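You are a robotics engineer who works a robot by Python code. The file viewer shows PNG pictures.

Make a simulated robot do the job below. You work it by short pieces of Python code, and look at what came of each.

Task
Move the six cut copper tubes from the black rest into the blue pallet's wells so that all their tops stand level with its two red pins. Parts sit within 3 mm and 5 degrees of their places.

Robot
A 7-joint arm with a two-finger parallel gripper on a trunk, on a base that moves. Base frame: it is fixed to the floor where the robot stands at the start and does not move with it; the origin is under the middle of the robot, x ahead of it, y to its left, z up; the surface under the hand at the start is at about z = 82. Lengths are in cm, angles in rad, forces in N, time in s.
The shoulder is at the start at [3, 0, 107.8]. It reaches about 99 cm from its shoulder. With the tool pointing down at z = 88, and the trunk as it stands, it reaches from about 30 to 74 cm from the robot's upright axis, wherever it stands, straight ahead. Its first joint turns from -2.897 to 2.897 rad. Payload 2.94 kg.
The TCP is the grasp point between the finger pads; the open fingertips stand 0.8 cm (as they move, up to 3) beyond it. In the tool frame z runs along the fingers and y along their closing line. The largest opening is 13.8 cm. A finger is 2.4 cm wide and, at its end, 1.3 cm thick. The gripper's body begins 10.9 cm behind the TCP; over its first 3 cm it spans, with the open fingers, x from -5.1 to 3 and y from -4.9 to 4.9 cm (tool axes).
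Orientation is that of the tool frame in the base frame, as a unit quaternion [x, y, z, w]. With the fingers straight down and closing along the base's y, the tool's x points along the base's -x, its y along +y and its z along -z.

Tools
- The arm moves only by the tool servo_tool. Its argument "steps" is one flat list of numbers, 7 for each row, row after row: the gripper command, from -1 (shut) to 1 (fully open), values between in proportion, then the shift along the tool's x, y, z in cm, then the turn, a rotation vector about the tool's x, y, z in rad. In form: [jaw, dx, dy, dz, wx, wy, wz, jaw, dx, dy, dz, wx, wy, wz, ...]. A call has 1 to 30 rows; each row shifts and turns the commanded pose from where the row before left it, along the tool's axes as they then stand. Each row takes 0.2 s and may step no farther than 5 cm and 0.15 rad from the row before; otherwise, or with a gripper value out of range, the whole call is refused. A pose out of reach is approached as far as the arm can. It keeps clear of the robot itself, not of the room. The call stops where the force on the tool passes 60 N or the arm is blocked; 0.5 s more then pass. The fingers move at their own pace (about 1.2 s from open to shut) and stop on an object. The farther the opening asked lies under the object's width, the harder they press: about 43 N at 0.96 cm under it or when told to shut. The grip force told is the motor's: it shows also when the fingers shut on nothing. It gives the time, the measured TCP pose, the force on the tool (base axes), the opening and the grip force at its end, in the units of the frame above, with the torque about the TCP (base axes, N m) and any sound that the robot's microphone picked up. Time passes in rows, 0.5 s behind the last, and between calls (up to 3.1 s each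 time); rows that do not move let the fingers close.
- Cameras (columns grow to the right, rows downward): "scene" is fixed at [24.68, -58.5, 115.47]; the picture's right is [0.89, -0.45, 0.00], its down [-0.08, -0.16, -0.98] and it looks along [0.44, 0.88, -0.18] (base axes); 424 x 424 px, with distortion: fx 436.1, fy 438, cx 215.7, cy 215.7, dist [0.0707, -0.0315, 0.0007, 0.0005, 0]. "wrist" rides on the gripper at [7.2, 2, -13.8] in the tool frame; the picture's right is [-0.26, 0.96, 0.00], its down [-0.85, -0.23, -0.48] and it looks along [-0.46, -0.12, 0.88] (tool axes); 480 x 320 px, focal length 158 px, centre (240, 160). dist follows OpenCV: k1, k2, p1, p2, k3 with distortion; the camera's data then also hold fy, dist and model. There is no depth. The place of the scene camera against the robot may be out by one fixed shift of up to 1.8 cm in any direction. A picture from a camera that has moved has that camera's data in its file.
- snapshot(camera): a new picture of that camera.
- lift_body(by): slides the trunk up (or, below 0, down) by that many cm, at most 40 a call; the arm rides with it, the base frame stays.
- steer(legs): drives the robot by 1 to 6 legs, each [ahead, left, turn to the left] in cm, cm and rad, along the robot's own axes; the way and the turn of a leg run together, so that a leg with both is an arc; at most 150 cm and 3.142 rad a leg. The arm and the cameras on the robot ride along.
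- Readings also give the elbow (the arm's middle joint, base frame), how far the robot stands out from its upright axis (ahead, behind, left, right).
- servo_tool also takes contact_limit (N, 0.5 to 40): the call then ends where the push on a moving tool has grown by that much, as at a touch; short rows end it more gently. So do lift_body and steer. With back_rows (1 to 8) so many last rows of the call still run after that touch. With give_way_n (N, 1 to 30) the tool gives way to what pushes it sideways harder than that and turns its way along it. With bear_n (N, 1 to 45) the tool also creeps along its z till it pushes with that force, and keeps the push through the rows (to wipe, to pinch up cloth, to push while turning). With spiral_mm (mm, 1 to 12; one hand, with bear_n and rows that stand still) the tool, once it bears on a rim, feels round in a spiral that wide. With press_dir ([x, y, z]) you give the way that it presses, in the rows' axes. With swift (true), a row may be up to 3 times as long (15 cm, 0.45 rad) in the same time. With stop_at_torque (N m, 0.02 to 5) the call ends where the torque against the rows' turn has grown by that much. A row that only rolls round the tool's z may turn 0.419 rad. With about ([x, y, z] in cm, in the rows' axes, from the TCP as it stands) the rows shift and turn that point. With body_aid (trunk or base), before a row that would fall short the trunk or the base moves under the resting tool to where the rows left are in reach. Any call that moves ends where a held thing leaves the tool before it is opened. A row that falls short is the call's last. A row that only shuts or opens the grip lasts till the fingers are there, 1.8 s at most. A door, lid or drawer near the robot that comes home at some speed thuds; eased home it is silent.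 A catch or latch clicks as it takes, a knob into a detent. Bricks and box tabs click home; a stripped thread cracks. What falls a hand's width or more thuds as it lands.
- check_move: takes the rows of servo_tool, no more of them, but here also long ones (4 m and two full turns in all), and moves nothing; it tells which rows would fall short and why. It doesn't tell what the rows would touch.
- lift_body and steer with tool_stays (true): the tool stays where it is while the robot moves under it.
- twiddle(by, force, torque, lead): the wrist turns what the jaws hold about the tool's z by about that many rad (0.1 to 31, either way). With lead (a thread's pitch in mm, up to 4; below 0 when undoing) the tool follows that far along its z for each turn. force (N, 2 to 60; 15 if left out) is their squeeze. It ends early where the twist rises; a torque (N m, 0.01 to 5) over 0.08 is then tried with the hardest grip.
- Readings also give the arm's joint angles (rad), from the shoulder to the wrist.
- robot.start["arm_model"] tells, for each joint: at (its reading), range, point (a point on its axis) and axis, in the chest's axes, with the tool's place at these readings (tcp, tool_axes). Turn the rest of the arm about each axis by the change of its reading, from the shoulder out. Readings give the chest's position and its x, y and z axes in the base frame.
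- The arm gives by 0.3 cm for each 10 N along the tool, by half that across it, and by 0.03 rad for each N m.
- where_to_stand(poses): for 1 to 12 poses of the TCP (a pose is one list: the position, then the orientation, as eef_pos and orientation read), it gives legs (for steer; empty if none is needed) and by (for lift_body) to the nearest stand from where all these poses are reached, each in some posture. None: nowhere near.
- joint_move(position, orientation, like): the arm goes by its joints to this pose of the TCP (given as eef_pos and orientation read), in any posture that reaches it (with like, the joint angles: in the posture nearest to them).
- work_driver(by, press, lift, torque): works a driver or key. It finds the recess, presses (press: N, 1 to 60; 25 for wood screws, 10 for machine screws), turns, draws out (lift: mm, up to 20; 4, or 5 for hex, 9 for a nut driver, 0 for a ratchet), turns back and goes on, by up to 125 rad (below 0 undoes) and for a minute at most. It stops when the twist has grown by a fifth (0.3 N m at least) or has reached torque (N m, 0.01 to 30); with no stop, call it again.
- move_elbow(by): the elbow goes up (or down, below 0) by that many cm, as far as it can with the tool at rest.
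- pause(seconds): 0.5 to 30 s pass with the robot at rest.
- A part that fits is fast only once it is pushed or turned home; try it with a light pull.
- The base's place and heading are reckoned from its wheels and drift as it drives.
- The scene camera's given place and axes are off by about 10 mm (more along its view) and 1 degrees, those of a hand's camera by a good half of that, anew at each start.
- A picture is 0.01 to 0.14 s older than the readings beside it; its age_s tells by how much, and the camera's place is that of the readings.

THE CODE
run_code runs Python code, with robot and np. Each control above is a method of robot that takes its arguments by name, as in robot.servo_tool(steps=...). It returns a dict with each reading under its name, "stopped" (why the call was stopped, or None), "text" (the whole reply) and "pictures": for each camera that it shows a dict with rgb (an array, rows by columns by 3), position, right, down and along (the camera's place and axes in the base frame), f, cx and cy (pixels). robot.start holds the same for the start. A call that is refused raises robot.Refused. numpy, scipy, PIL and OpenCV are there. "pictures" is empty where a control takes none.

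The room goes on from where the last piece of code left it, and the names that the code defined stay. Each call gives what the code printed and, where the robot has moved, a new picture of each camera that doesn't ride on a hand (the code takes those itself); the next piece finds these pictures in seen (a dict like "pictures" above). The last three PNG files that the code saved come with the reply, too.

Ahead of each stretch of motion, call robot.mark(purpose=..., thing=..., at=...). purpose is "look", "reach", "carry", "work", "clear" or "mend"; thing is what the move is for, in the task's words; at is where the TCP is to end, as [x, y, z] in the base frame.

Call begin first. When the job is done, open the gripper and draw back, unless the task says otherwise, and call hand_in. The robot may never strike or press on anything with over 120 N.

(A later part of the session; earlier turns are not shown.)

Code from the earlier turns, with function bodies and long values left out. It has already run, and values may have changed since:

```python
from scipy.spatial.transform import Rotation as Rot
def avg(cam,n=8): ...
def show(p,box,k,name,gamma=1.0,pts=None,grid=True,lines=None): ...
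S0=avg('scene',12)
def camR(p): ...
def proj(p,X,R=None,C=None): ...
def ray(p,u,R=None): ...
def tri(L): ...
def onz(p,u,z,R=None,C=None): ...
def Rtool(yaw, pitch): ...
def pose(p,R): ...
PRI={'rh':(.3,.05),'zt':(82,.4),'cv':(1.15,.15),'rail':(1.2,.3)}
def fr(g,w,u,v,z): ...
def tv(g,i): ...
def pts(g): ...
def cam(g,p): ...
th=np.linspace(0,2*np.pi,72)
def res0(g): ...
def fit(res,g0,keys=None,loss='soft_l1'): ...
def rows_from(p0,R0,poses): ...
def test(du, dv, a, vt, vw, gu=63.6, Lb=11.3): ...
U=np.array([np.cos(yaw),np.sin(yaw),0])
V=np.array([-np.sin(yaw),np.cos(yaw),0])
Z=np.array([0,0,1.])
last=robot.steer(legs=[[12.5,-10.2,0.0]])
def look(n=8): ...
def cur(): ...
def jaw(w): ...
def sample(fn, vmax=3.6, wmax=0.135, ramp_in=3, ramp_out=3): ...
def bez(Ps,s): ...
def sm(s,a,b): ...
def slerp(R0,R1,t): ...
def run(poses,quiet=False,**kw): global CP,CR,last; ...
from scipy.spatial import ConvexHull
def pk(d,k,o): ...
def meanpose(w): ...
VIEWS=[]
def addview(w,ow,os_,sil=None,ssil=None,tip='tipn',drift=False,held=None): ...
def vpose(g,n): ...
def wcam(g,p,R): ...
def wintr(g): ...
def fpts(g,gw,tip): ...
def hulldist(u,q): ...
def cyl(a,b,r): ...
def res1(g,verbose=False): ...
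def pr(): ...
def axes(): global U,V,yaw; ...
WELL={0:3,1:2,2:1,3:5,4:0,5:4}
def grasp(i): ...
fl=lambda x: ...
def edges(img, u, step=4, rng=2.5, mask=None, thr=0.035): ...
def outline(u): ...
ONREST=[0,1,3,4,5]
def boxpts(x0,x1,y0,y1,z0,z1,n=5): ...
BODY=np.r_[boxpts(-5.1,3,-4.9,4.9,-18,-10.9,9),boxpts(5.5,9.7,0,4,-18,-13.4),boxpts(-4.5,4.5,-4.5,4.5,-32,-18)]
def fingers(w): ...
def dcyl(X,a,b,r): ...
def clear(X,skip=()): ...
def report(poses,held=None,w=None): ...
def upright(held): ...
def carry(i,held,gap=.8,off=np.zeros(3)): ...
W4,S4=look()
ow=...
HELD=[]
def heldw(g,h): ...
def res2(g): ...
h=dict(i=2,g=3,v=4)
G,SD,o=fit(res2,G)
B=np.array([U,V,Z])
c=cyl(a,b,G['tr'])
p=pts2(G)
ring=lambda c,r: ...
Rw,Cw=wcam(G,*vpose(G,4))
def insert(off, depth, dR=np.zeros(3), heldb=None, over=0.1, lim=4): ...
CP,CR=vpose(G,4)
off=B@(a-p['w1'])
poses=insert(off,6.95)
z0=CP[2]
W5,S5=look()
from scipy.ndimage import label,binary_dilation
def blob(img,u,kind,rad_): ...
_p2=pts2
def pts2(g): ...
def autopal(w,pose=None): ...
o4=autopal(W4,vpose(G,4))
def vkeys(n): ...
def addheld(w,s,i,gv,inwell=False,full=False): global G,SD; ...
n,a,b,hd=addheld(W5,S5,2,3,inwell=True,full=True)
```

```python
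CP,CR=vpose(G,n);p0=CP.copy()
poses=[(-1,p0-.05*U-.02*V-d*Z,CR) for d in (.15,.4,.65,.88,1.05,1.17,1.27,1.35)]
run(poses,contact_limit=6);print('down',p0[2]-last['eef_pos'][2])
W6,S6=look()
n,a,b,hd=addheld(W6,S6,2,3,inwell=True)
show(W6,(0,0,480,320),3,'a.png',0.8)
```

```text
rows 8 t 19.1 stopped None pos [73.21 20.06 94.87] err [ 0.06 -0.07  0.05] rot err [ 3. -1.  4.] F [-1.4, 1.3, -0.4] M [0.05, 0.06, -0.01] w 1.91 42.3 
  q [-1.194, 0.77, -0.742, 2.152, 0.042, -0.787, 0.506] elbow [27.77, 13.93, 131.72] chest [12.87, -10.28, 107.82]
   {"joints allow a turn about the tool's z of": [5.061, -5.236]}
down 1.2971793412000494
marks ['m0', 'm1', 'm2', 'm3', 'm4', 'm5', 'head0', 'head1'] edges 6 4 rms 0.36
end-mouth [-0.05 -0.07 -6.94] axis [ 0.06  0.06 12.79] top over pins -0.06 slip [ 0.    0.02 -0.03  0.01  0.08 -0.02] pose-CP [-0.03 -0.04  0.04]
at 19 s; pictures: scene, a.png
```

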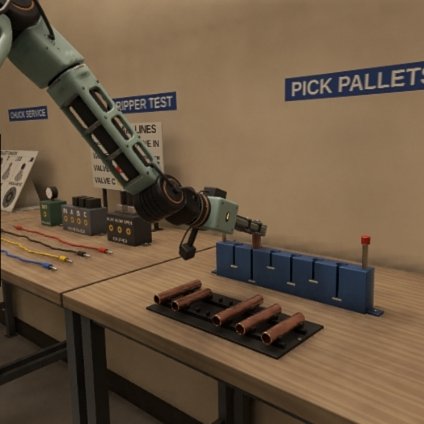

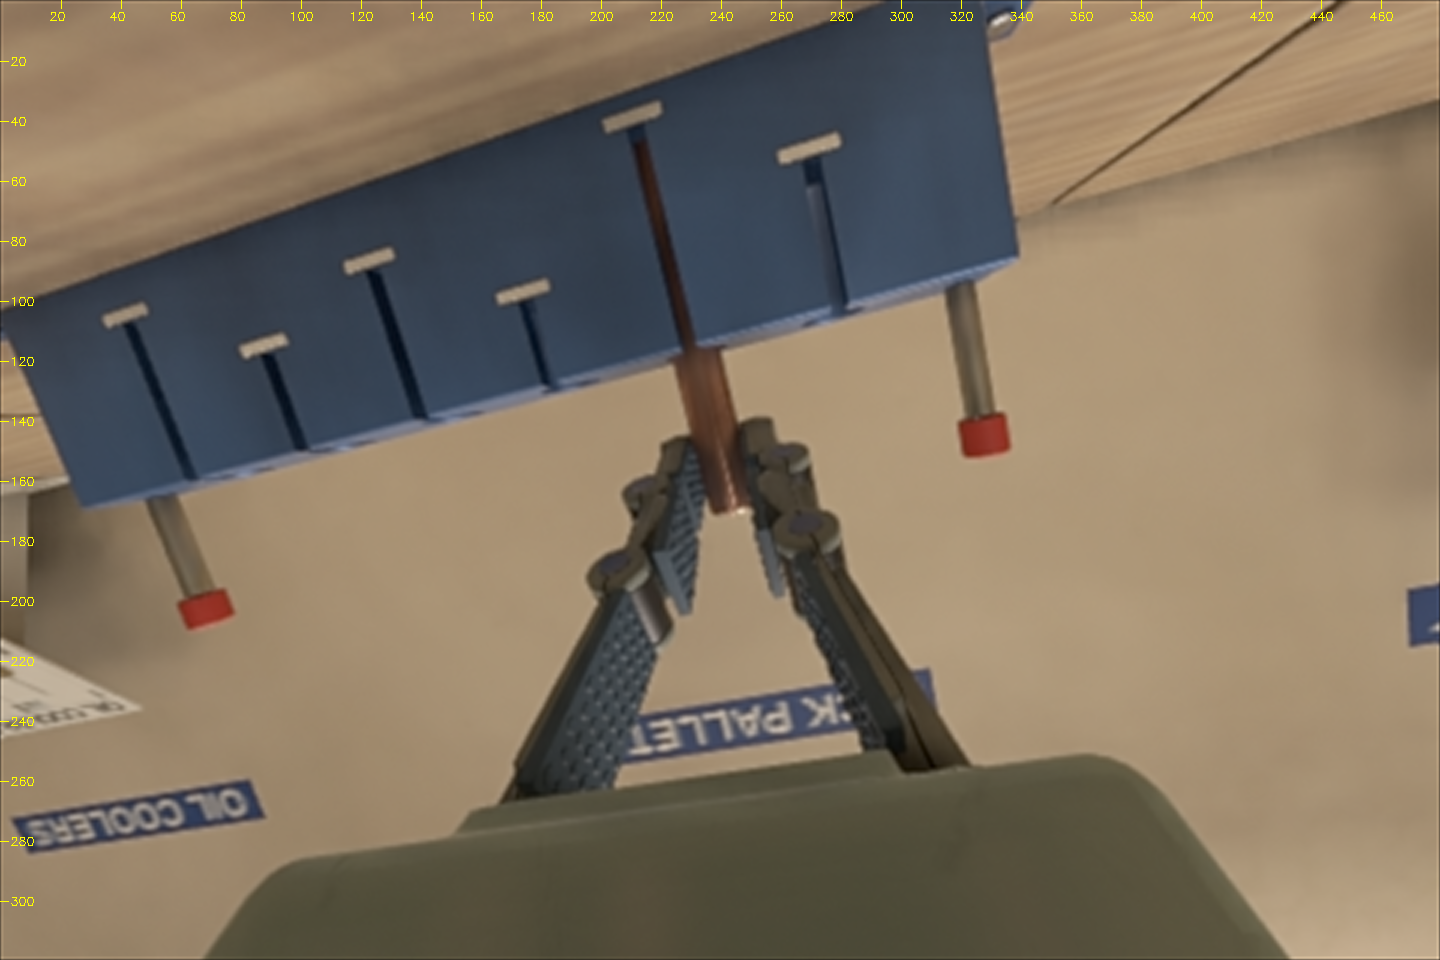

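```python
PLACED=[1]
OPEN=3.8
def back(i):
    p0,R0=CP.copy(),CR.copy();p1,R1=grasp(i)
    def fn(s):
        R=slerp(R0,R1,np.clip((s-.08)/.76,0,1)*.5+.5*sm(s,.08,.84))
        t=np.clip(s/.85,0,1);u=p0@U+(p1-p0)@U*(1-(1-t)**2.3);v=p0@V+(p1-p0)@V*sm(s,.12,.75)
        z=bez([[p0[2]],[max(p0[2],94.5)+2],[p1[2]+7],[p1[2]+7.5],[p1[2]]],s)[0]
        return jaw(OPEN),u*U+v*V+z*Z,R
    return sample(fn,vmax=2.2,wmax=.125,ramp_in=2,ramp_out=3)
CP,CR=vpose(G,n)
poses=back(1);report(poses);print(robot.check_move(steps=rows_from(CP,CR,poses))['text'])
```

```text
u 74.7 v 7.5 z 95.0 pitch 70 | body t1 5.1 | fing w1 1.0
u 73.3 v 7.5 z 95.2 pitch 70 | body t1 5.3 | fing w1 1.1
u 71.1 v 7.5 z 95.4 pitch 68 | body t1 6.0 | fing w1 2.6
u 68.9 v 7.5 z 95.4 pitch 63 | body t1 7.5 | fing w1 4.5
u 66.9 v 7.5 z 95.3 pitch 56 | body t1 9.7 | fing w1 6.5
u 65.4 v 7.5 z 95.2 pitch 49 | body t1 11.8 | fing t0 7.8
u 64.1 v 7.5 z 95.0 pitch 42 | body t1 13.8 | fing t0 7.0
u 63.1 v 7.5 z 94.7 pitch 35 | body t1 15.6 | fing t0 6.5
u 62.2 v 7.5 z 94.4 pitch 28 | body t1 17.2 | fing t0 6.2
u 61.5 v 7.5 z 94.1 pitch 21 | body w1 17.2 | fing t0 5.9
u 60.9 v 7.5 z 93.7 pitch 14 | body w1 16.2 | fing t0 5.6
u 60.3 v 7.5 z 93.3 pitch 7 | body w1 15.0 | fing t0 5.2
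u 59.9 v 7.5 z 92.8 pitch -0 | body w1 13.6 | fing t0 4.9
u 59.5 v 7.5 z 92.2 pitch -8 | body w1 12.1 | fing t0 4.1
u 59.3 v 7.5 z 91.3 pitch -15 | body w1 10.4 | fing t0 3.2
u 59.2 v 7.5 z 89.6 pitch -20 | body w1 8.8 | fing t0 1.8
u 59.2 v 7.5 z 88.0 pitch -20 | body w1 8.2 | fing t0 0.9
u 59.2 v 7.5 z 86.9 pitch -20 | body w1 7.8 | fing t0 0.9
u 59.2 v 7.5 z 86.4 pitch -20 | body w1 7.7 | fing t0 0.8
every row is in reach
at 19 s; pictures: scene
```

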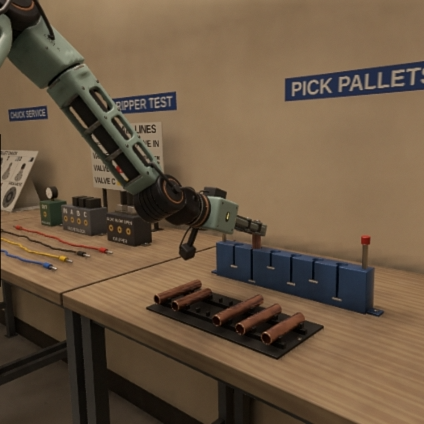

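```python
NAME={0:'11.4 cm copper tube',1:'shortest copper tube',2:'longest copper tube',3:'12.2 cm copper tube',4:'10.6 cm copper tube',5:'9.8 cm copper tube'}
def release(i):
    p0,R0=CP.copy(),CR.copy()
    poses=[(jaw(OPEN),p0,R0)]+[(jaw(OPEN),p0-d*R0[:,2],R0) for d in (.7,2,3.2)]
    robot.mark(purpose='clear',thing=NAME[i],at=fl(poses[-1][1]))
    run(poses)
    if WELL[i] not in PLACED: PLACED.append(WELL[i])
def back(i):
    p0,R0=CP.copy(),CR.copy();p1,R1=grasp(i)
    def fn(s):
        R=slerp(R0,R1,np.clip(s/.76,0,1)*.6+.4*sm(s,0,.76))
        t=np.clip(s/.78,0,1);u=p0@U+(p1-p0)@U*(1-(1-t)**2);v=p0@V+(p1-p0)@V*sm(s,.04,.68)
        z=bez([[p0[2]],[max(p0[2],95)+.5],[p1[2]+7],[p1[2]+7.5],[p1[2]]],s)[0]
        return jaw(OPEN),u*U+v*V+z*Z,R
    return sample(fn,vmax=2.0,wmax=.125,ramp_in=1,ramp_out=3)
def pick(i):
    poses=back(i);t=robot.check_move(steps=rows_from(CP,CR,poses))['text'];assert t.startswith('every'),t
    robot.mark(purpose='reach',thing=NAME[i],at=fl(poses[-1][1]))
    run(poses)
    return look()
def addrest(w,tubes,grip=False):
    global G
    addview(w,autopal(w),{},tip='tipc');n=len(VIEWS)-1;p=pts2(G);v=VIEWS[n]
    def rv(g):
        cw=wcam(g,*vpose(g,n));O=v['ow']
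        r=[(proj(wintr(g),[p[k] for k in O],*cw)-np.array(list(O.values()))).ravel()/.35] if O else []
        r+=[hulldist(proj(wintr(g),cyl(p['n%d'%i],p['f%d'%i],g['tr']),*cw),u)/.5 for i,u in v['sil'].items()]
        return np.concatenate(r+[[(g[k]-PRI[k][0])/PRI[k][1] for k in vkeys(n)]])
    lo,hi=(203,272) if grip else (194,283)
    for it in range(2):
        cw=wcam(G,*vpose(G,n))
        for i in tubes: v['sil'][i]=edges(w,proj(wintr(G),cyl(p['n%d'%i],p['f%d'%i],G['tr']),*cw),step=6,mask=lambda q:not(q[1]>133 and lo<q[0]<hi)).reshape(-1,2)
        G,_,o=fit(rv,G,vkeys(n))
    tp,tR=vpose(G,n);print('marks',list(v['ow']),'rms',np.sqrt(np.mean(o.fun**2)).round(2),'pose-CP',B@(tp-CP),B@Rot.from_matrix(tR@CR.T).as_rotvec()*1000)
    return n
def showrest(w,n,tubes):
    p=pts2(G);cw=wcam(G,*vpose(G,n))
    show(w,(0,0,480,320),3,'a.png',0.8,lines=[outline(proj(wintr(G),cyl(p['n%d'%i],p['f%d'%i],G['tr']),*cw)) for i in tubes])
release(2)
assert last['stopped'] is None
Wc,Sc=look(4);show(Wc,(0,0,480,320),3,'b.png',0.8)
Wg,Sg=pick(1)
gv=addrest(Wg,ONREST);showrest(Wg,gv,ONREST)
```

```text
rows 4 t 20.8 stopped None pos [70.46 18.98 95.89] err [ 0.12  0.01 -0.06] rot err [ 0.  1. -1.] F [-0.1, 0.0, 0.8] M [0.01, 0.02, 0.01] w 3.8 0.1 
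  q [-1.239, 0.702, -0.761, 2.251, 0.052, -0.817, 0.473] elbow [26.44, 12.59, 133.5] chest [12.88, -10.29, 107.82]
   {"joints allow a turn about the tool's z of": [5.061, -5.236]}
rows 18 t 24.7 stopped None pos [58.31 14.11 86.26] err [ 0.23 -0.07 -0.11] rot err [ 0. -3. -6.] F [0.1, -0.5, -0.1] M [-0.04, 0.01, -0.03] w 3.8 0.0 
  q [-0.482, 0.801, 0.033, 1.422, 0.021, 1.26, 0.126] elbow [40.95, 2.65, 130.48] chest [12.88, -10.29, 107.82]
   {"joints allow a turn about the tool's z of": [3.491, -3.84]}
marks [] rms 1.69 pose-CP [ 0.16 -0.1  -0.11] [-1.37 -4.75 -5.69]
at 25 s; pictures: scene, b.png, a.png
```

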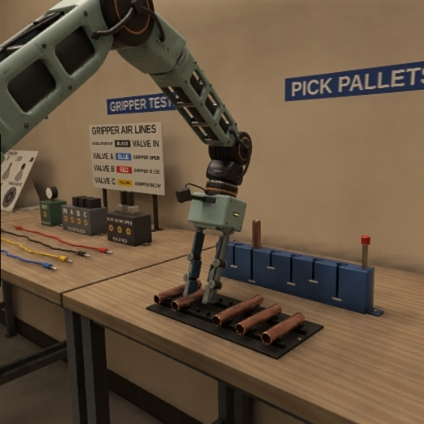

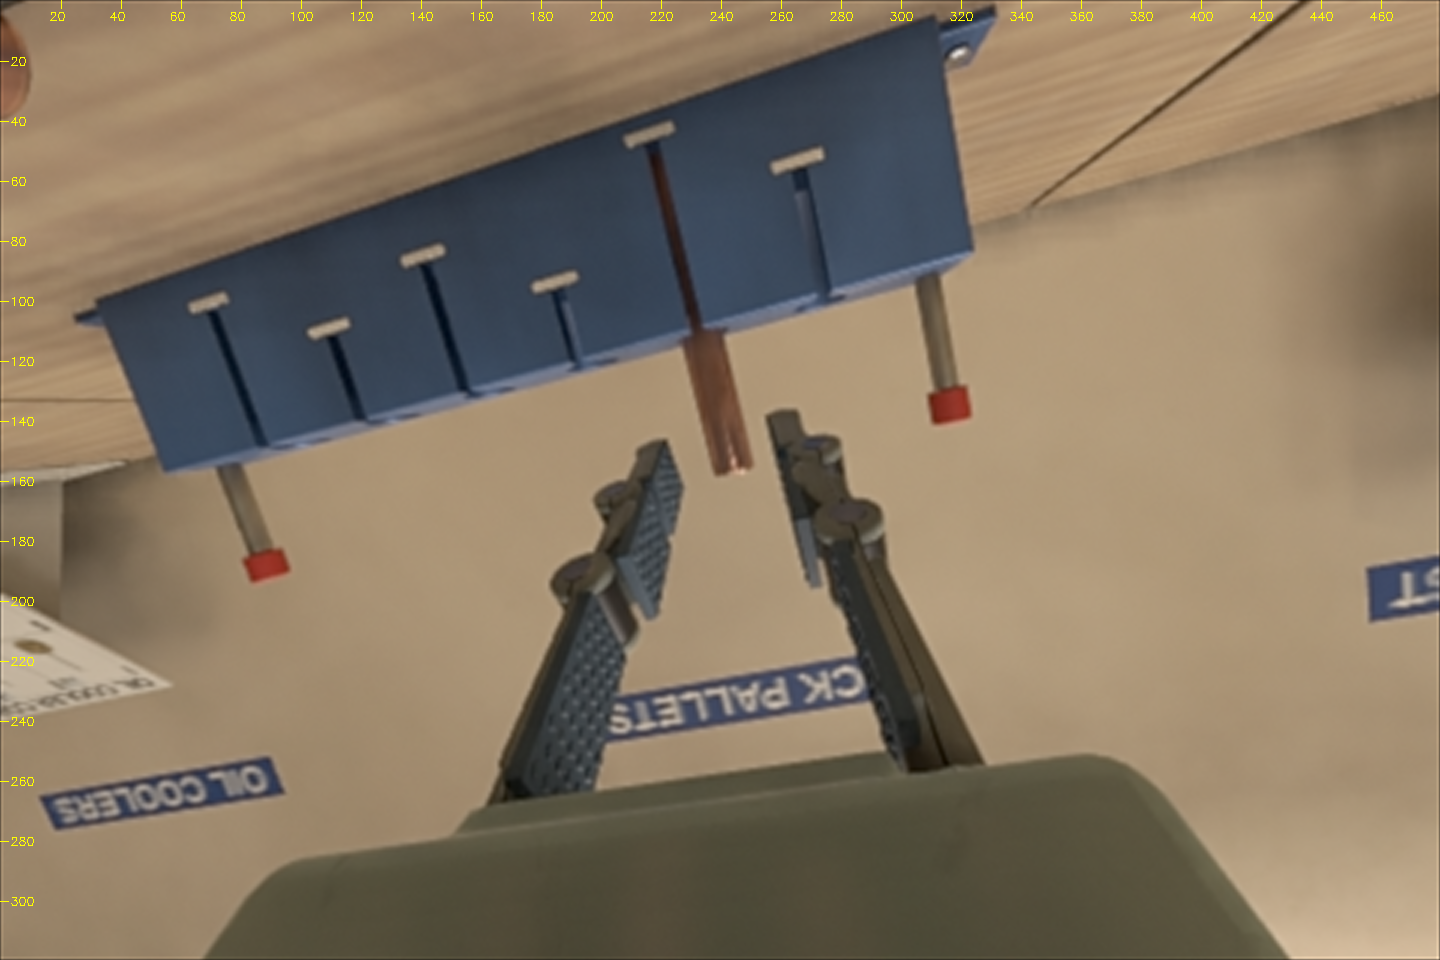

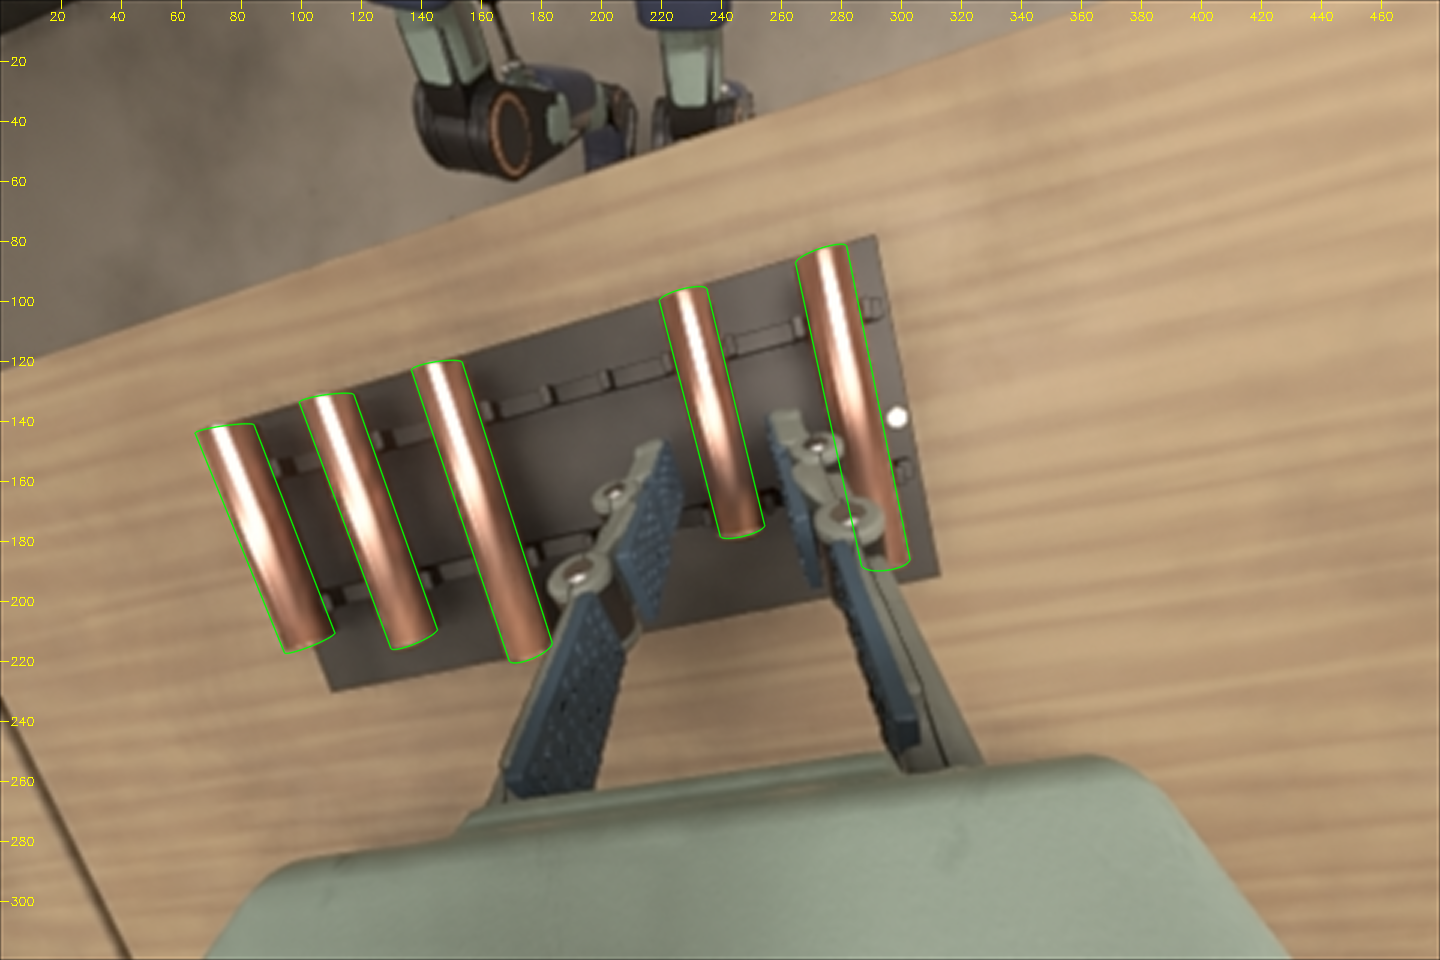

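```python
def prune(n):
    p=pts2(G);v=VIEWS[n];cw=wcam(G,*vpose(G,n))
    for i,u in v['sil'].items(): v['sil'][i]=u[np.abs(hulldist(proj(wintr(G),cyl(p['n%d'%i],p['f%d'%i],G['tr']),*cw),u))<1.1]
def grip(i,n):
    global CP,CR,Wg,Sg
    prune(n);CP,CR=vpose(G,n);p1,R1=grasp(i);p=CP+V*((p1-CP)@V)
    R=Rot.from_rotvec(Z*Rot.from_matrix(R1@CR.T).as_rotvec()[2]).as_matrix()@CR
    run([(-1,p,R),(-1,p,R)])
    Wg,Sg=look();m=addrest(Wg,ONREST,grip=True);prune(m);showrest(Wg,m,ONREST)
    ONREST.remove(i);CP,CR=vpose(G,m);q=pts2(G)
    hd=(CR.T@(q['n%d'%i]-CP),CR.T@(q['f%d'%i]-CP));print('held',hd)
    return m,hd
def carry(i,held,gap=.8,off=np.zeros(3)):
    held=(held[0]*[1,0,1],held[1]*[1,0,1])
    p0,R0=CP.copy(),CR.copy();R1=upright(held);B1=pts2(G)['w%d'%WELL[i]]+gap*Z+off;p1=B1-R1@held[0]
    def fn(s):
        R=slerp(R0,R1,np.clip((s-.1)/.78,0,1)*.5+.5*sm(s,.1,.88))
        u=p0@U+(p1-p0)@U*sm(s,.1,.95);v=p0@V+(p1-p0)@V*sm(s,.13,.72)
        z=bez([[p0[2]],[p0[2]+9],[p1[2]-1],[p1[2]+5.5],[p1[2]]],s)[0]
        return -1,u*U+v*V+z*Z,R
    return sample(fn,vmax=3,wmax=.125)
gv,held=grip(1,gv)
poses=carry(1,held);report(poses,held)
print(robot.check_move(steps=rows_from(CP,CR,poses+[(-1,poses[-1][1]-4*Z,poses[-1][2])]))['text']);report([(-1,poses[-1][1]-3.8*Z,poses[-1][2])])
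```

```text
rows 2 t 25.2 stopped None pos [58.33 14.3  86.22] err [ 0.1   0.06 -0.04] rot err [ 0. -0.  4.] F [0.0, -0.1, -0.5] M [0.02, -0.02, 0.04] w 1.9 14.3 
  q [-0.485, 0.801, 0.035, 1.424, 0.017, 1.26, 0.122] elbow [41.07, 3.13, 130.31] chest [12.88, -10.28, 107.82]
   {"joints allow a turn about the tool's z of": [3.491, -3.84]}
marks [] rms 1.85 pose-CP [-0.01  0.06 -0.01] [ 0.26 -0.53  8.01]
held (array([ 5.93, -0.  ,  4.04]), array([-2.5 , -0.07,  1.02]))
u 59.4 v 7.5 z 87.0 pitch -20 | body w1 7.8 | fing plate 1.4 | tube plate 1.8
u 59.4 v 7.5 z 88.4 pitch -20 | body w1 8.3 | fing t0 2.0 | tube plate 3.2
u 59.5 v 7.5 z 90.5 pitch -17 | body w1 9.4 | fing t0 3.1 | tube t0 4.6
u 60.2 v 7.3 z 92.3 pitch -10 | body w1 11.0 | fing t0 4.8 | tube t0 5.5
u 61.2 v 6.8 z 93.6 pitch -4 | body w1 12.5 | fing t0 6.3 | tube t0 6.2
u 62.3 v 6.2 z 94.7 pitch 3 | body w1 13.8 | fing t0 7.5 | tube t0 6.9
u 63.5 v 5.6 z 95.6 pitch 10 | body w1 14.9 | fing t0 8.5 | tube plate 7.4
u 64.8 v 4.9 z 96.4 pitch 17 | body w1 15.8 | fing t3 9.4 | tube plate 7.6
u 66.1 v 4.3 z 97.1 pitch 24 | body w1 16.5 | fing w1 8.0 | tube w1 7.5
u 67.4 v 3.8 z 97.7 pitch 30 | body w1 17.1 | fing w1 6.5 | tube w1 6.7
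u 68.7 v 3.3 z 98.3 pitch 37 | body w1 17.4 | fing w1 5.2 | tube w1 6.2
u 70.1 v 2.9 z 98.8 pitch 44 | body t3 17.2 | fing w1 4.3 | tube w1 5.8
u 71.4 v 2.6 z 99.3 pitch 51 | body t3 15.7 | fing w1 3.8 | tube pallet 4.2
u 72.8 v 2.5 z 99.6 pitch 58 | body t3 14.1 | fing w1 3.1 | tube pallet 2.7
u 74.0 v 2.5 z 99.7 pitch 64 | body t3 12.4 | fing w1 2.6 | tube pallet 2.6
u 74.9 v 2.5 z 99.5 pitch 69 | body t3 10.9 | fing w1 2.4 | tube pallet 2.6
u 75.4 v 2.5 z 98.4 pitch 70 | body t3 9.8 | fing w1 2.0 | tube pallet 1.5
u 75.4 v 2.5 z 97.7 pitch 70 | body t3 9.1 | fing w1 1.9 | tube pallet 0.8
every row is in reach
u 75.4 v 2.5 z 93.9 pitch 70 | body t3 6.1 | fing w1 1.3
at 25 s; pictures: scene, a.png
```

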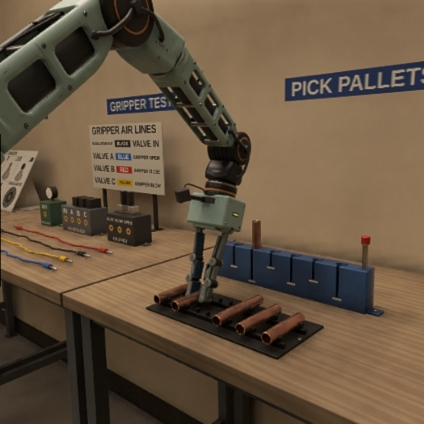

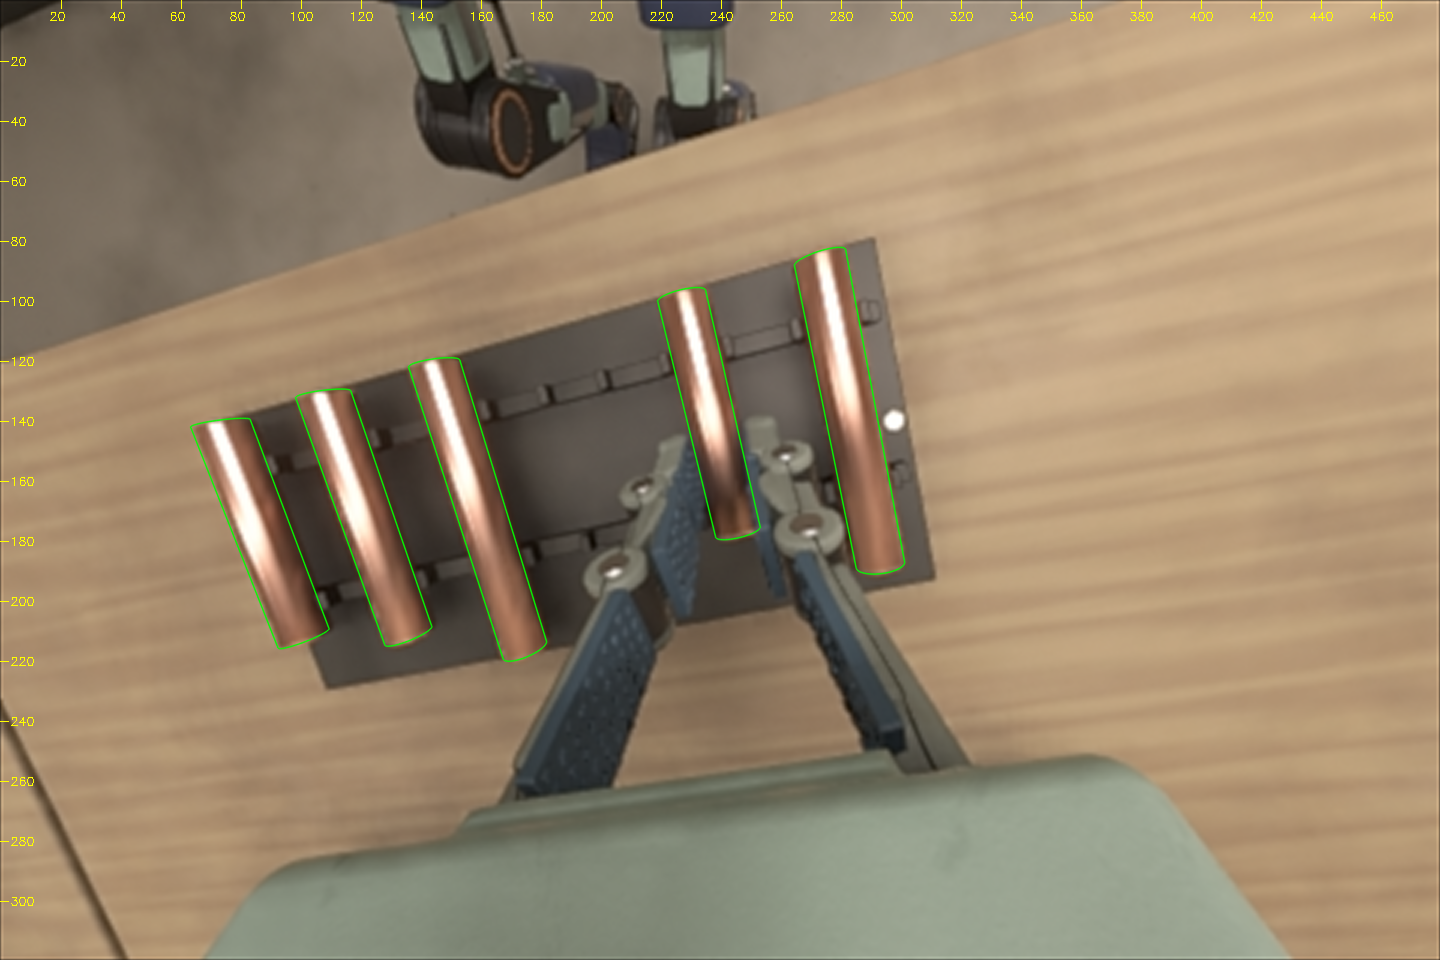

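```python
DEPTH={j:G['d%d'%j]-.17 for j in range(6)}
def showheld(w,s,n,a,b,i):
    p=pts2(G);c=cyl(a,b,G['tr']);cw=wcam(G,*vpose(G,n));h=HELD[-1]
    u=proj(wintr(G),a,*cw).astype(int);y0=max(0,u[1]-45)
    show(w,(u[0]-75,y0,u[0]+75,y0+100),8,'a.png',0.7,pts=h['we'],lines=[outline(proj(wintr(G),c,*cw))]+[proj(wintr(G),ring(p['w%d'%j],1.1),*cw) for j in range(6)])
    u=proj(S0,a,*cam(G,S0)).astype(int)
    show(s,(u[0]-40,u[1]-50,u[0]+40,u[1]+15),11,'b.png',0.7,pts=h['se'],lines=[outline(proj(S0,c,*cam(G,S0)))]+[proj(S0,ring(p['w%d'%j],1.1),*cam(G,S0)) for j in range(6)])
def docarry(i,poses):
    global Wh,Sh
    robot.mark(purpose='carry',thing=NAME[i]+' into its well',at=fl(poses[-1][1]-(.8+DEPTH[WELL[i]])*Z))
    run(poses);Wh,Sh=look()
    n,a,b,hd=addheld(Wh,Sh,i,gv);showheld(Wh,Sh,n,a,b,i);return n,a,b,hd
n,a,b,hd=docarry(1,[(-1,CP,CR)]+poses)
```

```text
rows 19 t 29.2 stopped None pos [74.87 15.42 97.69] err [-0.04 -0.04 -0.04] rot err [-4.  1. -4.] F [0.0, 0.2, -0.1] M [0.0, 0.01, 0.0] w 1.9 42.9 
  q [-0.78, 0.559, -0.384, 2.183, 0.007, -0.785, 0.208] elbow [32.15, 3.76, 136.57] chest [12.94, -10.35, 107.79]
   {"joints allow a turn about the tool's z of": [5.061, -5.236]}
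marks ['m2', 'm3', 'm4', 'm5', 'head0', 'head1'] edges 24 14 rms 0.8
end-mouth [-0.1  -0.01  0.52] axis [-0.01 -0.02  9.18] top over pins 3.79 slip [ 0.2   0.03  0.11 -0.    0.06  0.  ] pose-CP [-0.11 -0.01 -0.05]
at 29 s; pictures: scene, a.png, b.png
```

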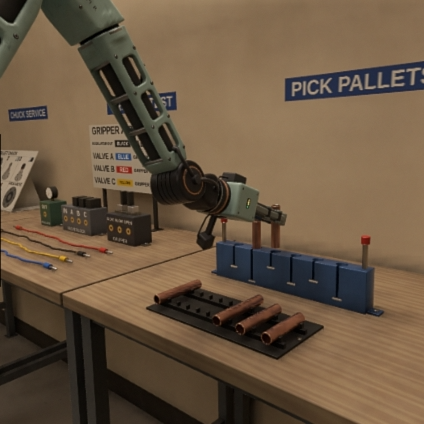

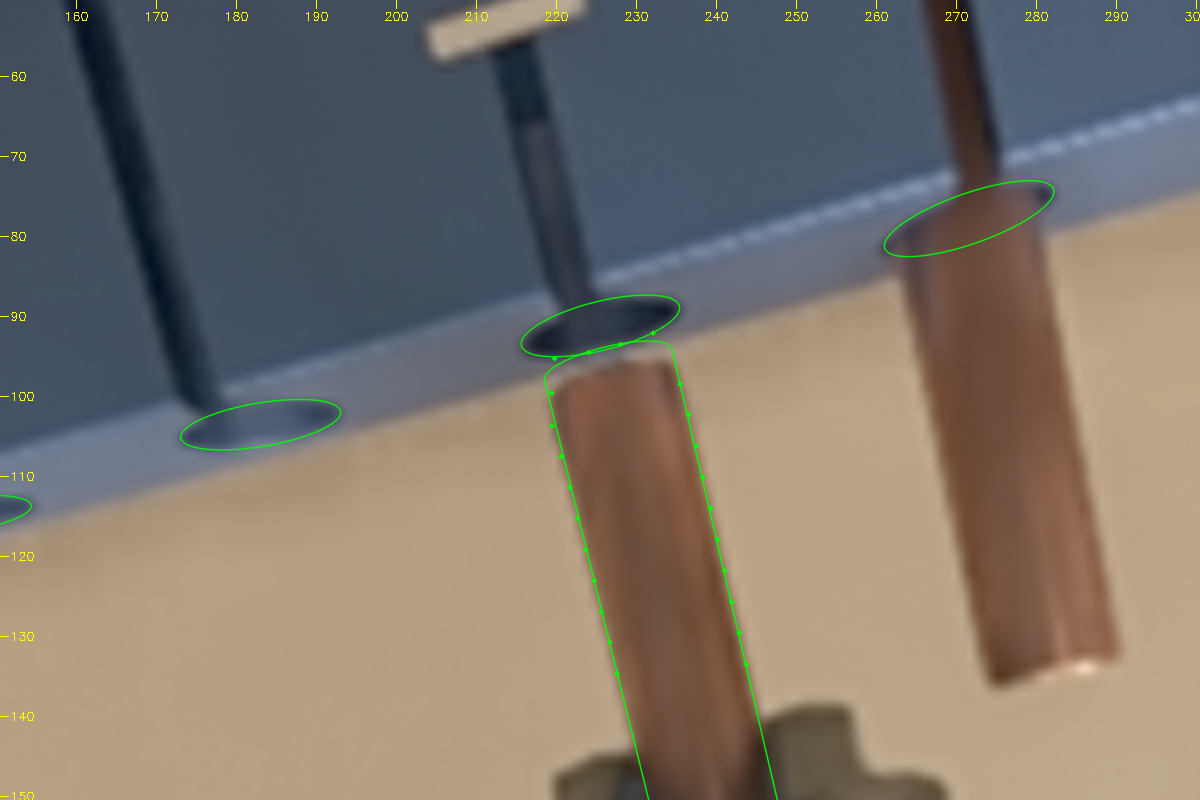

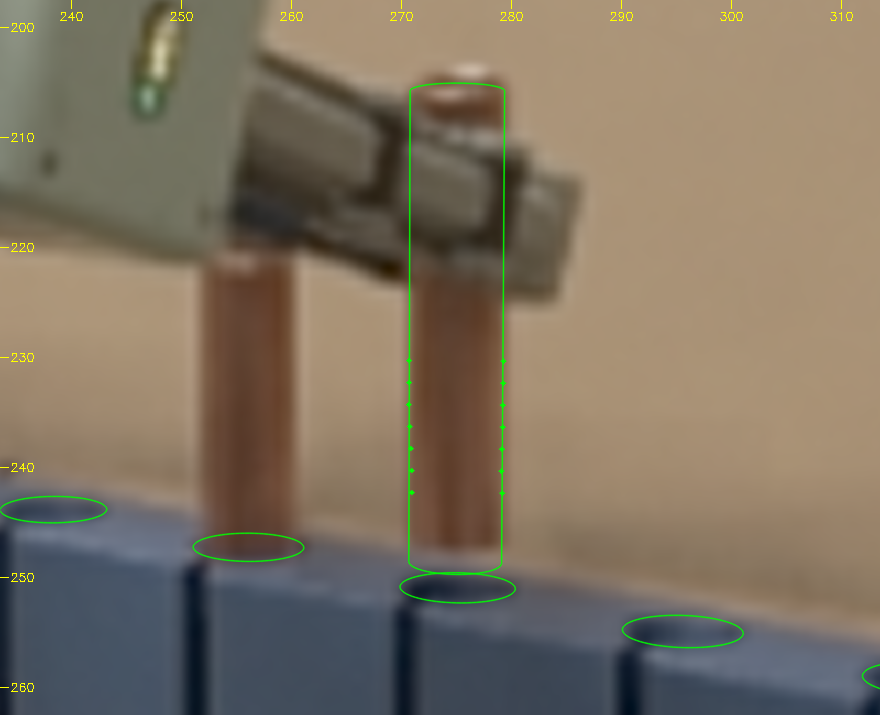

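```python
def addheld(w,s,i,gv,inwell=False):
    global G
    addview(w,autopal(w),{},tip='tipc');n=len(VIEWS)-1;h=dict(i=i,g=gv,v=n);hk=[]
    for e in 'ab':
        for k in 'xyz': K='h%d'%n+e+k;hk.append(K);G[K]=0.;PRI[K]=(0,.08 if (e,k)==('a','z') else .15 if k=='y' else .04)
    def rv(g):
        p=pts2(g);O=VIEWS[n]['ow']
        e=proj(wintr(g),[p[k] for k in O],*wcam(g,*vpose(g,n)))-np.array(list(O.values()))
        return np.r_[e.ravel()/.25,[(g[k]-PRI[k][0])/PRI[k][1] for k in vkeys(n)+hk]]
    G,_,o=fit(rv,G,vkeys(n))
    def rh(g):
        a,b,_=heldw(g,h);c=cyl(a,b,g['tr'])
        return np.r_[rv(g),hulldist(proj(wintr(g),c,*wcam(g,*vpose(g,n))),h['we'])/.5,hulldist(proj(S0,c,*cam(g,S0)),h['se'])/.4]
    wm=pts2(G)['w%d'%WELL[i]]
    for it in range(2):
        a,b,_=heldw(G,h);c=cyl(a,b,G['tr']);tp,tR=vpose(G,n);cw=wcam(G,tp,tR);lo=wm if inwell else a
        ys0=proj(S0,tp+tR@[1.3,-1,2.8],*cam(G,S0))[1]+1.;ys1=proj(S0,lo+1.0*Z,*cam(G,S0))[1]
        yw=proj(wintr(G),lo+.6*Z,*cw)[1]
        h['we']=edges(w,proj(wintr(G),c,*cw),step=3,mask=lambda q:yw<q[1]<136).reshape(-1,2)
        h['se']=edges(s,proj(S0,c,*cam(G,S0)),step=2,mask=lambda q:ys0<q[1]<ys1).reshape(-1,2)
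        G,_,o=fit(rh,G,vkeys(n)+hk)
    HELD.append(h)
    print('marks',list(VIEWS[n]['ow']),'edges',len(h['we']),len(h['se']),'rms',np.sqrt(np.mean(o.fun**2)).round(2))
    a,b,hd=heldw(G,h)
    print('end-mouth',B@(a-wm),'axis',B@(b-a),'top over pins %.2f'%(b[2]-pts2(G)['pin0'][2]),'slip',np.array([G[k] for k in hk]),'pose-CP',B@(vpose(G,n)[0]-CP),B@Rot.from_matrix(vpose(G,n)[1]@CR.T).as_rotvec()*1000)
    return n,a,b,hd
VIEWS.pop();HELD.pop()
n,a,b,hd=addheld(Wh,Sh,1,gv)
def doinsert(i,n,a,b,hd,lim=7):
    global Wi,Si
    off=B@(a-pts2(G)['w%d'%WELL[i]]);d=(b-a)/np.linalg.norm(b-a);dR=np.cross(d,Z)
    assert np.hypot(*off[:2])<.5 and .3<off[2]<1.3
    poses=insert(off,DEPTH[WELL[i]],dR=dR*.7 if np.linalg.norm(dR)>.005 else np.zeros(3),heldb=hd[0],over=.05)
    robot.mark(purpose='carry',thing=NAME[i]+' into its well',at=fl(poses[-1][1]))
    run(poses,contact_limit=lim);Wi,Si=look()
    r=addheld(Wi,Si,i,gv,inwell=True);show(Wi,(0,0,480,320),3,'a.png',0.8);return r
n,a,b,hd=doinsert(1,n,a,b,hd)
```

```text
marks ['m2', 'm3', 'm4', 'm5', 'head0', 'head1'] edges 22 17 rms 0.34
end-mouth [-0.1  -0.02  0.74] axis [-0.01  0.    8.96] top over pins 3.79 slip [-0.    0.02  0.04 -0.    0.07  0.  ] pose-CP [-0.12 -0.01 -0.05] [-2.47  2.4  -5.56]
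rows 15 t 32.6 stopped None pos [74.87 15.38 94.03] err [-0.13 -0.13  0.05] rot err [-0. -1. -4.] F [1.7, 2.5, -1.4] M [0.14, -0.1, 0.04] w 1.9 43.3 
  q [-0.756, 0.66, -0.36, 2.173, 0.016, -0.876, 0.225] elbow [34.99, 5.55, 134.05] chest [12.94, -10.35, 107.79]
   {"joints allow a turn about the tool's z of": [5.061, -5.061]}
marks ['m0', 'm1', 'm2', 'm3', 'm4', 'm5', 'head0', 'head1'] edges 4 2 rms 0.4
end-mouth [-0.06 -0.06 -2.95] axis [ 0.02 -0.03  8.95] top over pins 0.09 slip [ 0.    0.03 -0.01  0.    0.06 -0.  ] pose-CP [-0.14 -0.08 -0.  ] [-1.83  1.06 -4.86]
at 33 s; pictures: scene, a.png
```

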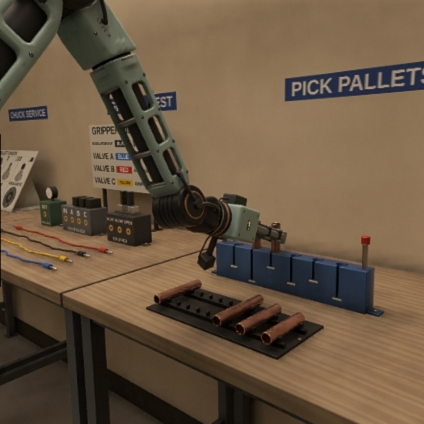

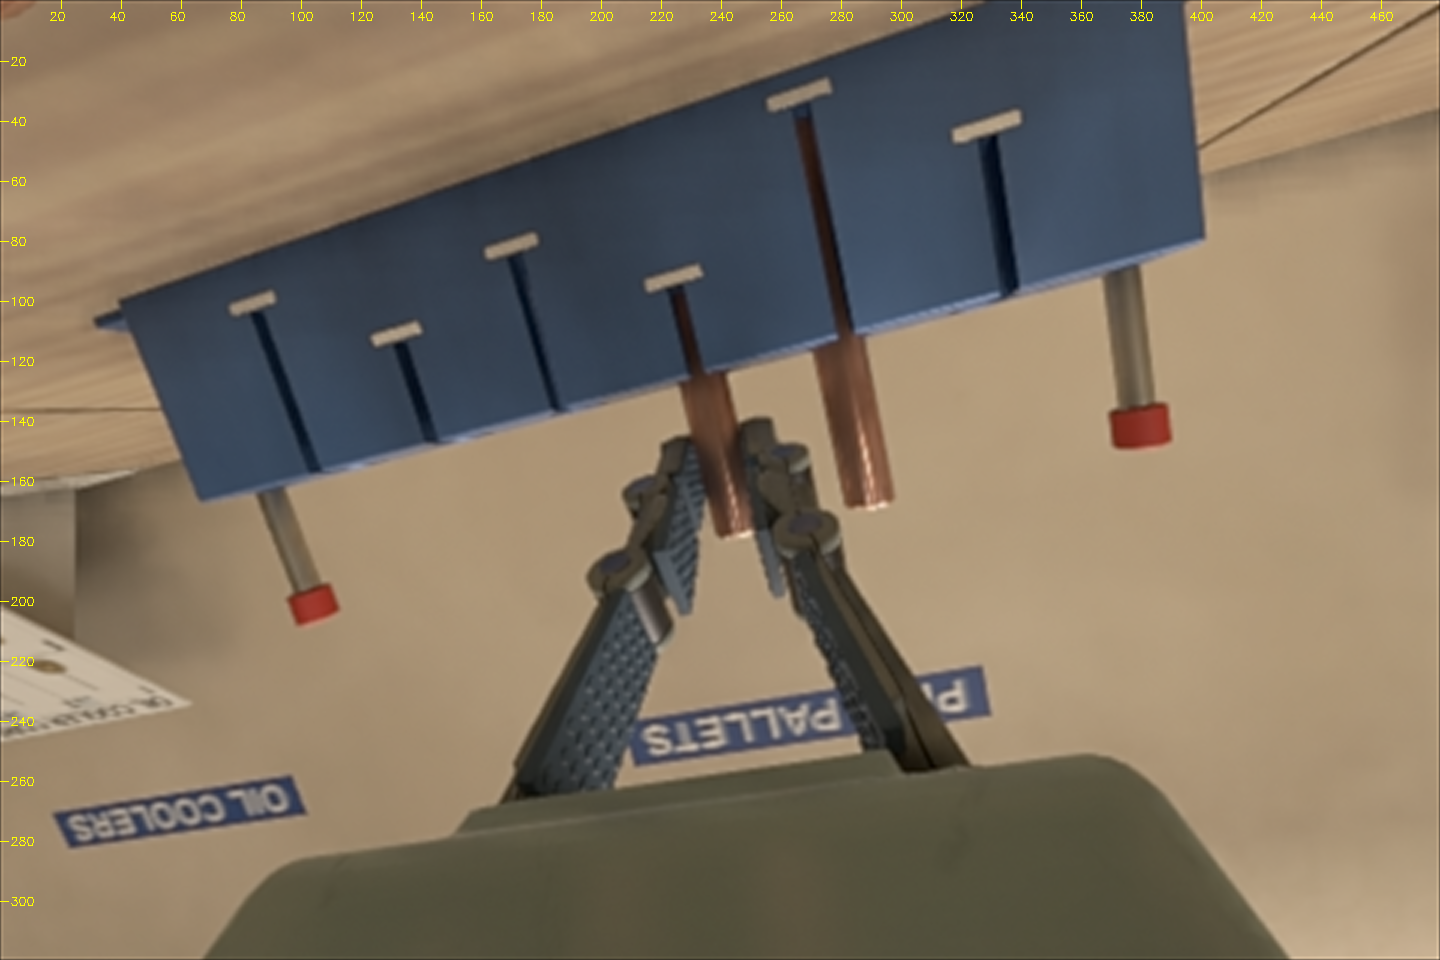

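```python
def rebase(n,f=.5):
    global CP,CR
    tp,tR=vpose(G,n);CP=CP+f*(tp-CP);CR=slerp(CR,tR,f)
def release(i,w=3.3):
    p0,R0=CP.copy(),CR.copy()
    poses=[(jaw(w),p0,R0)]+[(jaw(w),p0-d*R0[:,2],R0) for d in (.7,2,3.2)]
    robot.mark(purpose='clear',thing=NAME[i],at=fl(poses[-1][1]))
    run(poses)
    if WELL[i] not in PLACED: PLACED.append(WELL[i])
def minclear(poses,held=None):
    f=lambda s:float(s.split()[1])
    cb=min((clear(p+BODY@R.T) for j,p,R in poses),key=f);cf=min((clear(p+fingers(max((j+1)*6.9,1.9))@R.T) for j,p,R in poses),key=f)
    print('least clearance: body',cb,'fingers',cf);return f(cb),f(cf)
def pick(i):
    poses=back(i);t=robot.check_move(steps=rows_from(CP,CR,poses))['text'];assert t.startswith('every'),t
    cb,cf=minclear(poses);assert cb>2 and cf>.5
    robot.mark(purpose='reach',thing=NAME[i],at=fl(poses[-1][1]))
    run(poses)
    return look()
rebase(n)
release(1)
assert last['stopped'] is None
Wc,Sc=look(4);show(Wc,(0,0,480,320),3,'b.png',0.8)
Wg,Sg=pick(3)
gv=addrest(Wg,ONREST);showrest(Wg,gv,ONREST)
```

```text
rows 4 t 34.0 stopped None pos [72.36 14.31 94.93] err [ 0.22 -0.04 -0.13] rot err [ 1. -1. -2.] F [0.3, 0.5, 0.0] M [0.0, 0.01, -0.01] w 3.29 0.0 
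  q [-0.771, 0.595, -0.365, 2.269, 0.021, -0.908, 0.208] elbow [33.04, 4.78, 135.91] chest [12.92, -10.37, 107.79]
   {"joints allow a turn about the tool's z of": [5.061, -5.061]}
least clearance: body w2 3.6 fingers plate 0.8
rows 18 t 37.9 stopped None pos [65.76  6.46 86.35] err [-0.06 -0.01 -0.02] rot err [ 2. -1. -6.] F [0.4, -0.4, 0.6] M [-0.01, 0.0, 0.03] w 3.79 0.0 
  q [-0.166, 0.922, 0.302, 1.225, -0.236, 1.382, 0.108] elbow [45.94, -4.39, 126.98] chest [12.86, -10.48, 107.78]
   {"joints allow a turn about the tool's z of": [3.491, -3.491]}
marks ['m0', 'm1'] rms 1.37 pose-CP [-0.16  0.04  0.02] [ 1.15  1.21 -5.95]
at 38 s; pictures: scene, b.png, a.png
```

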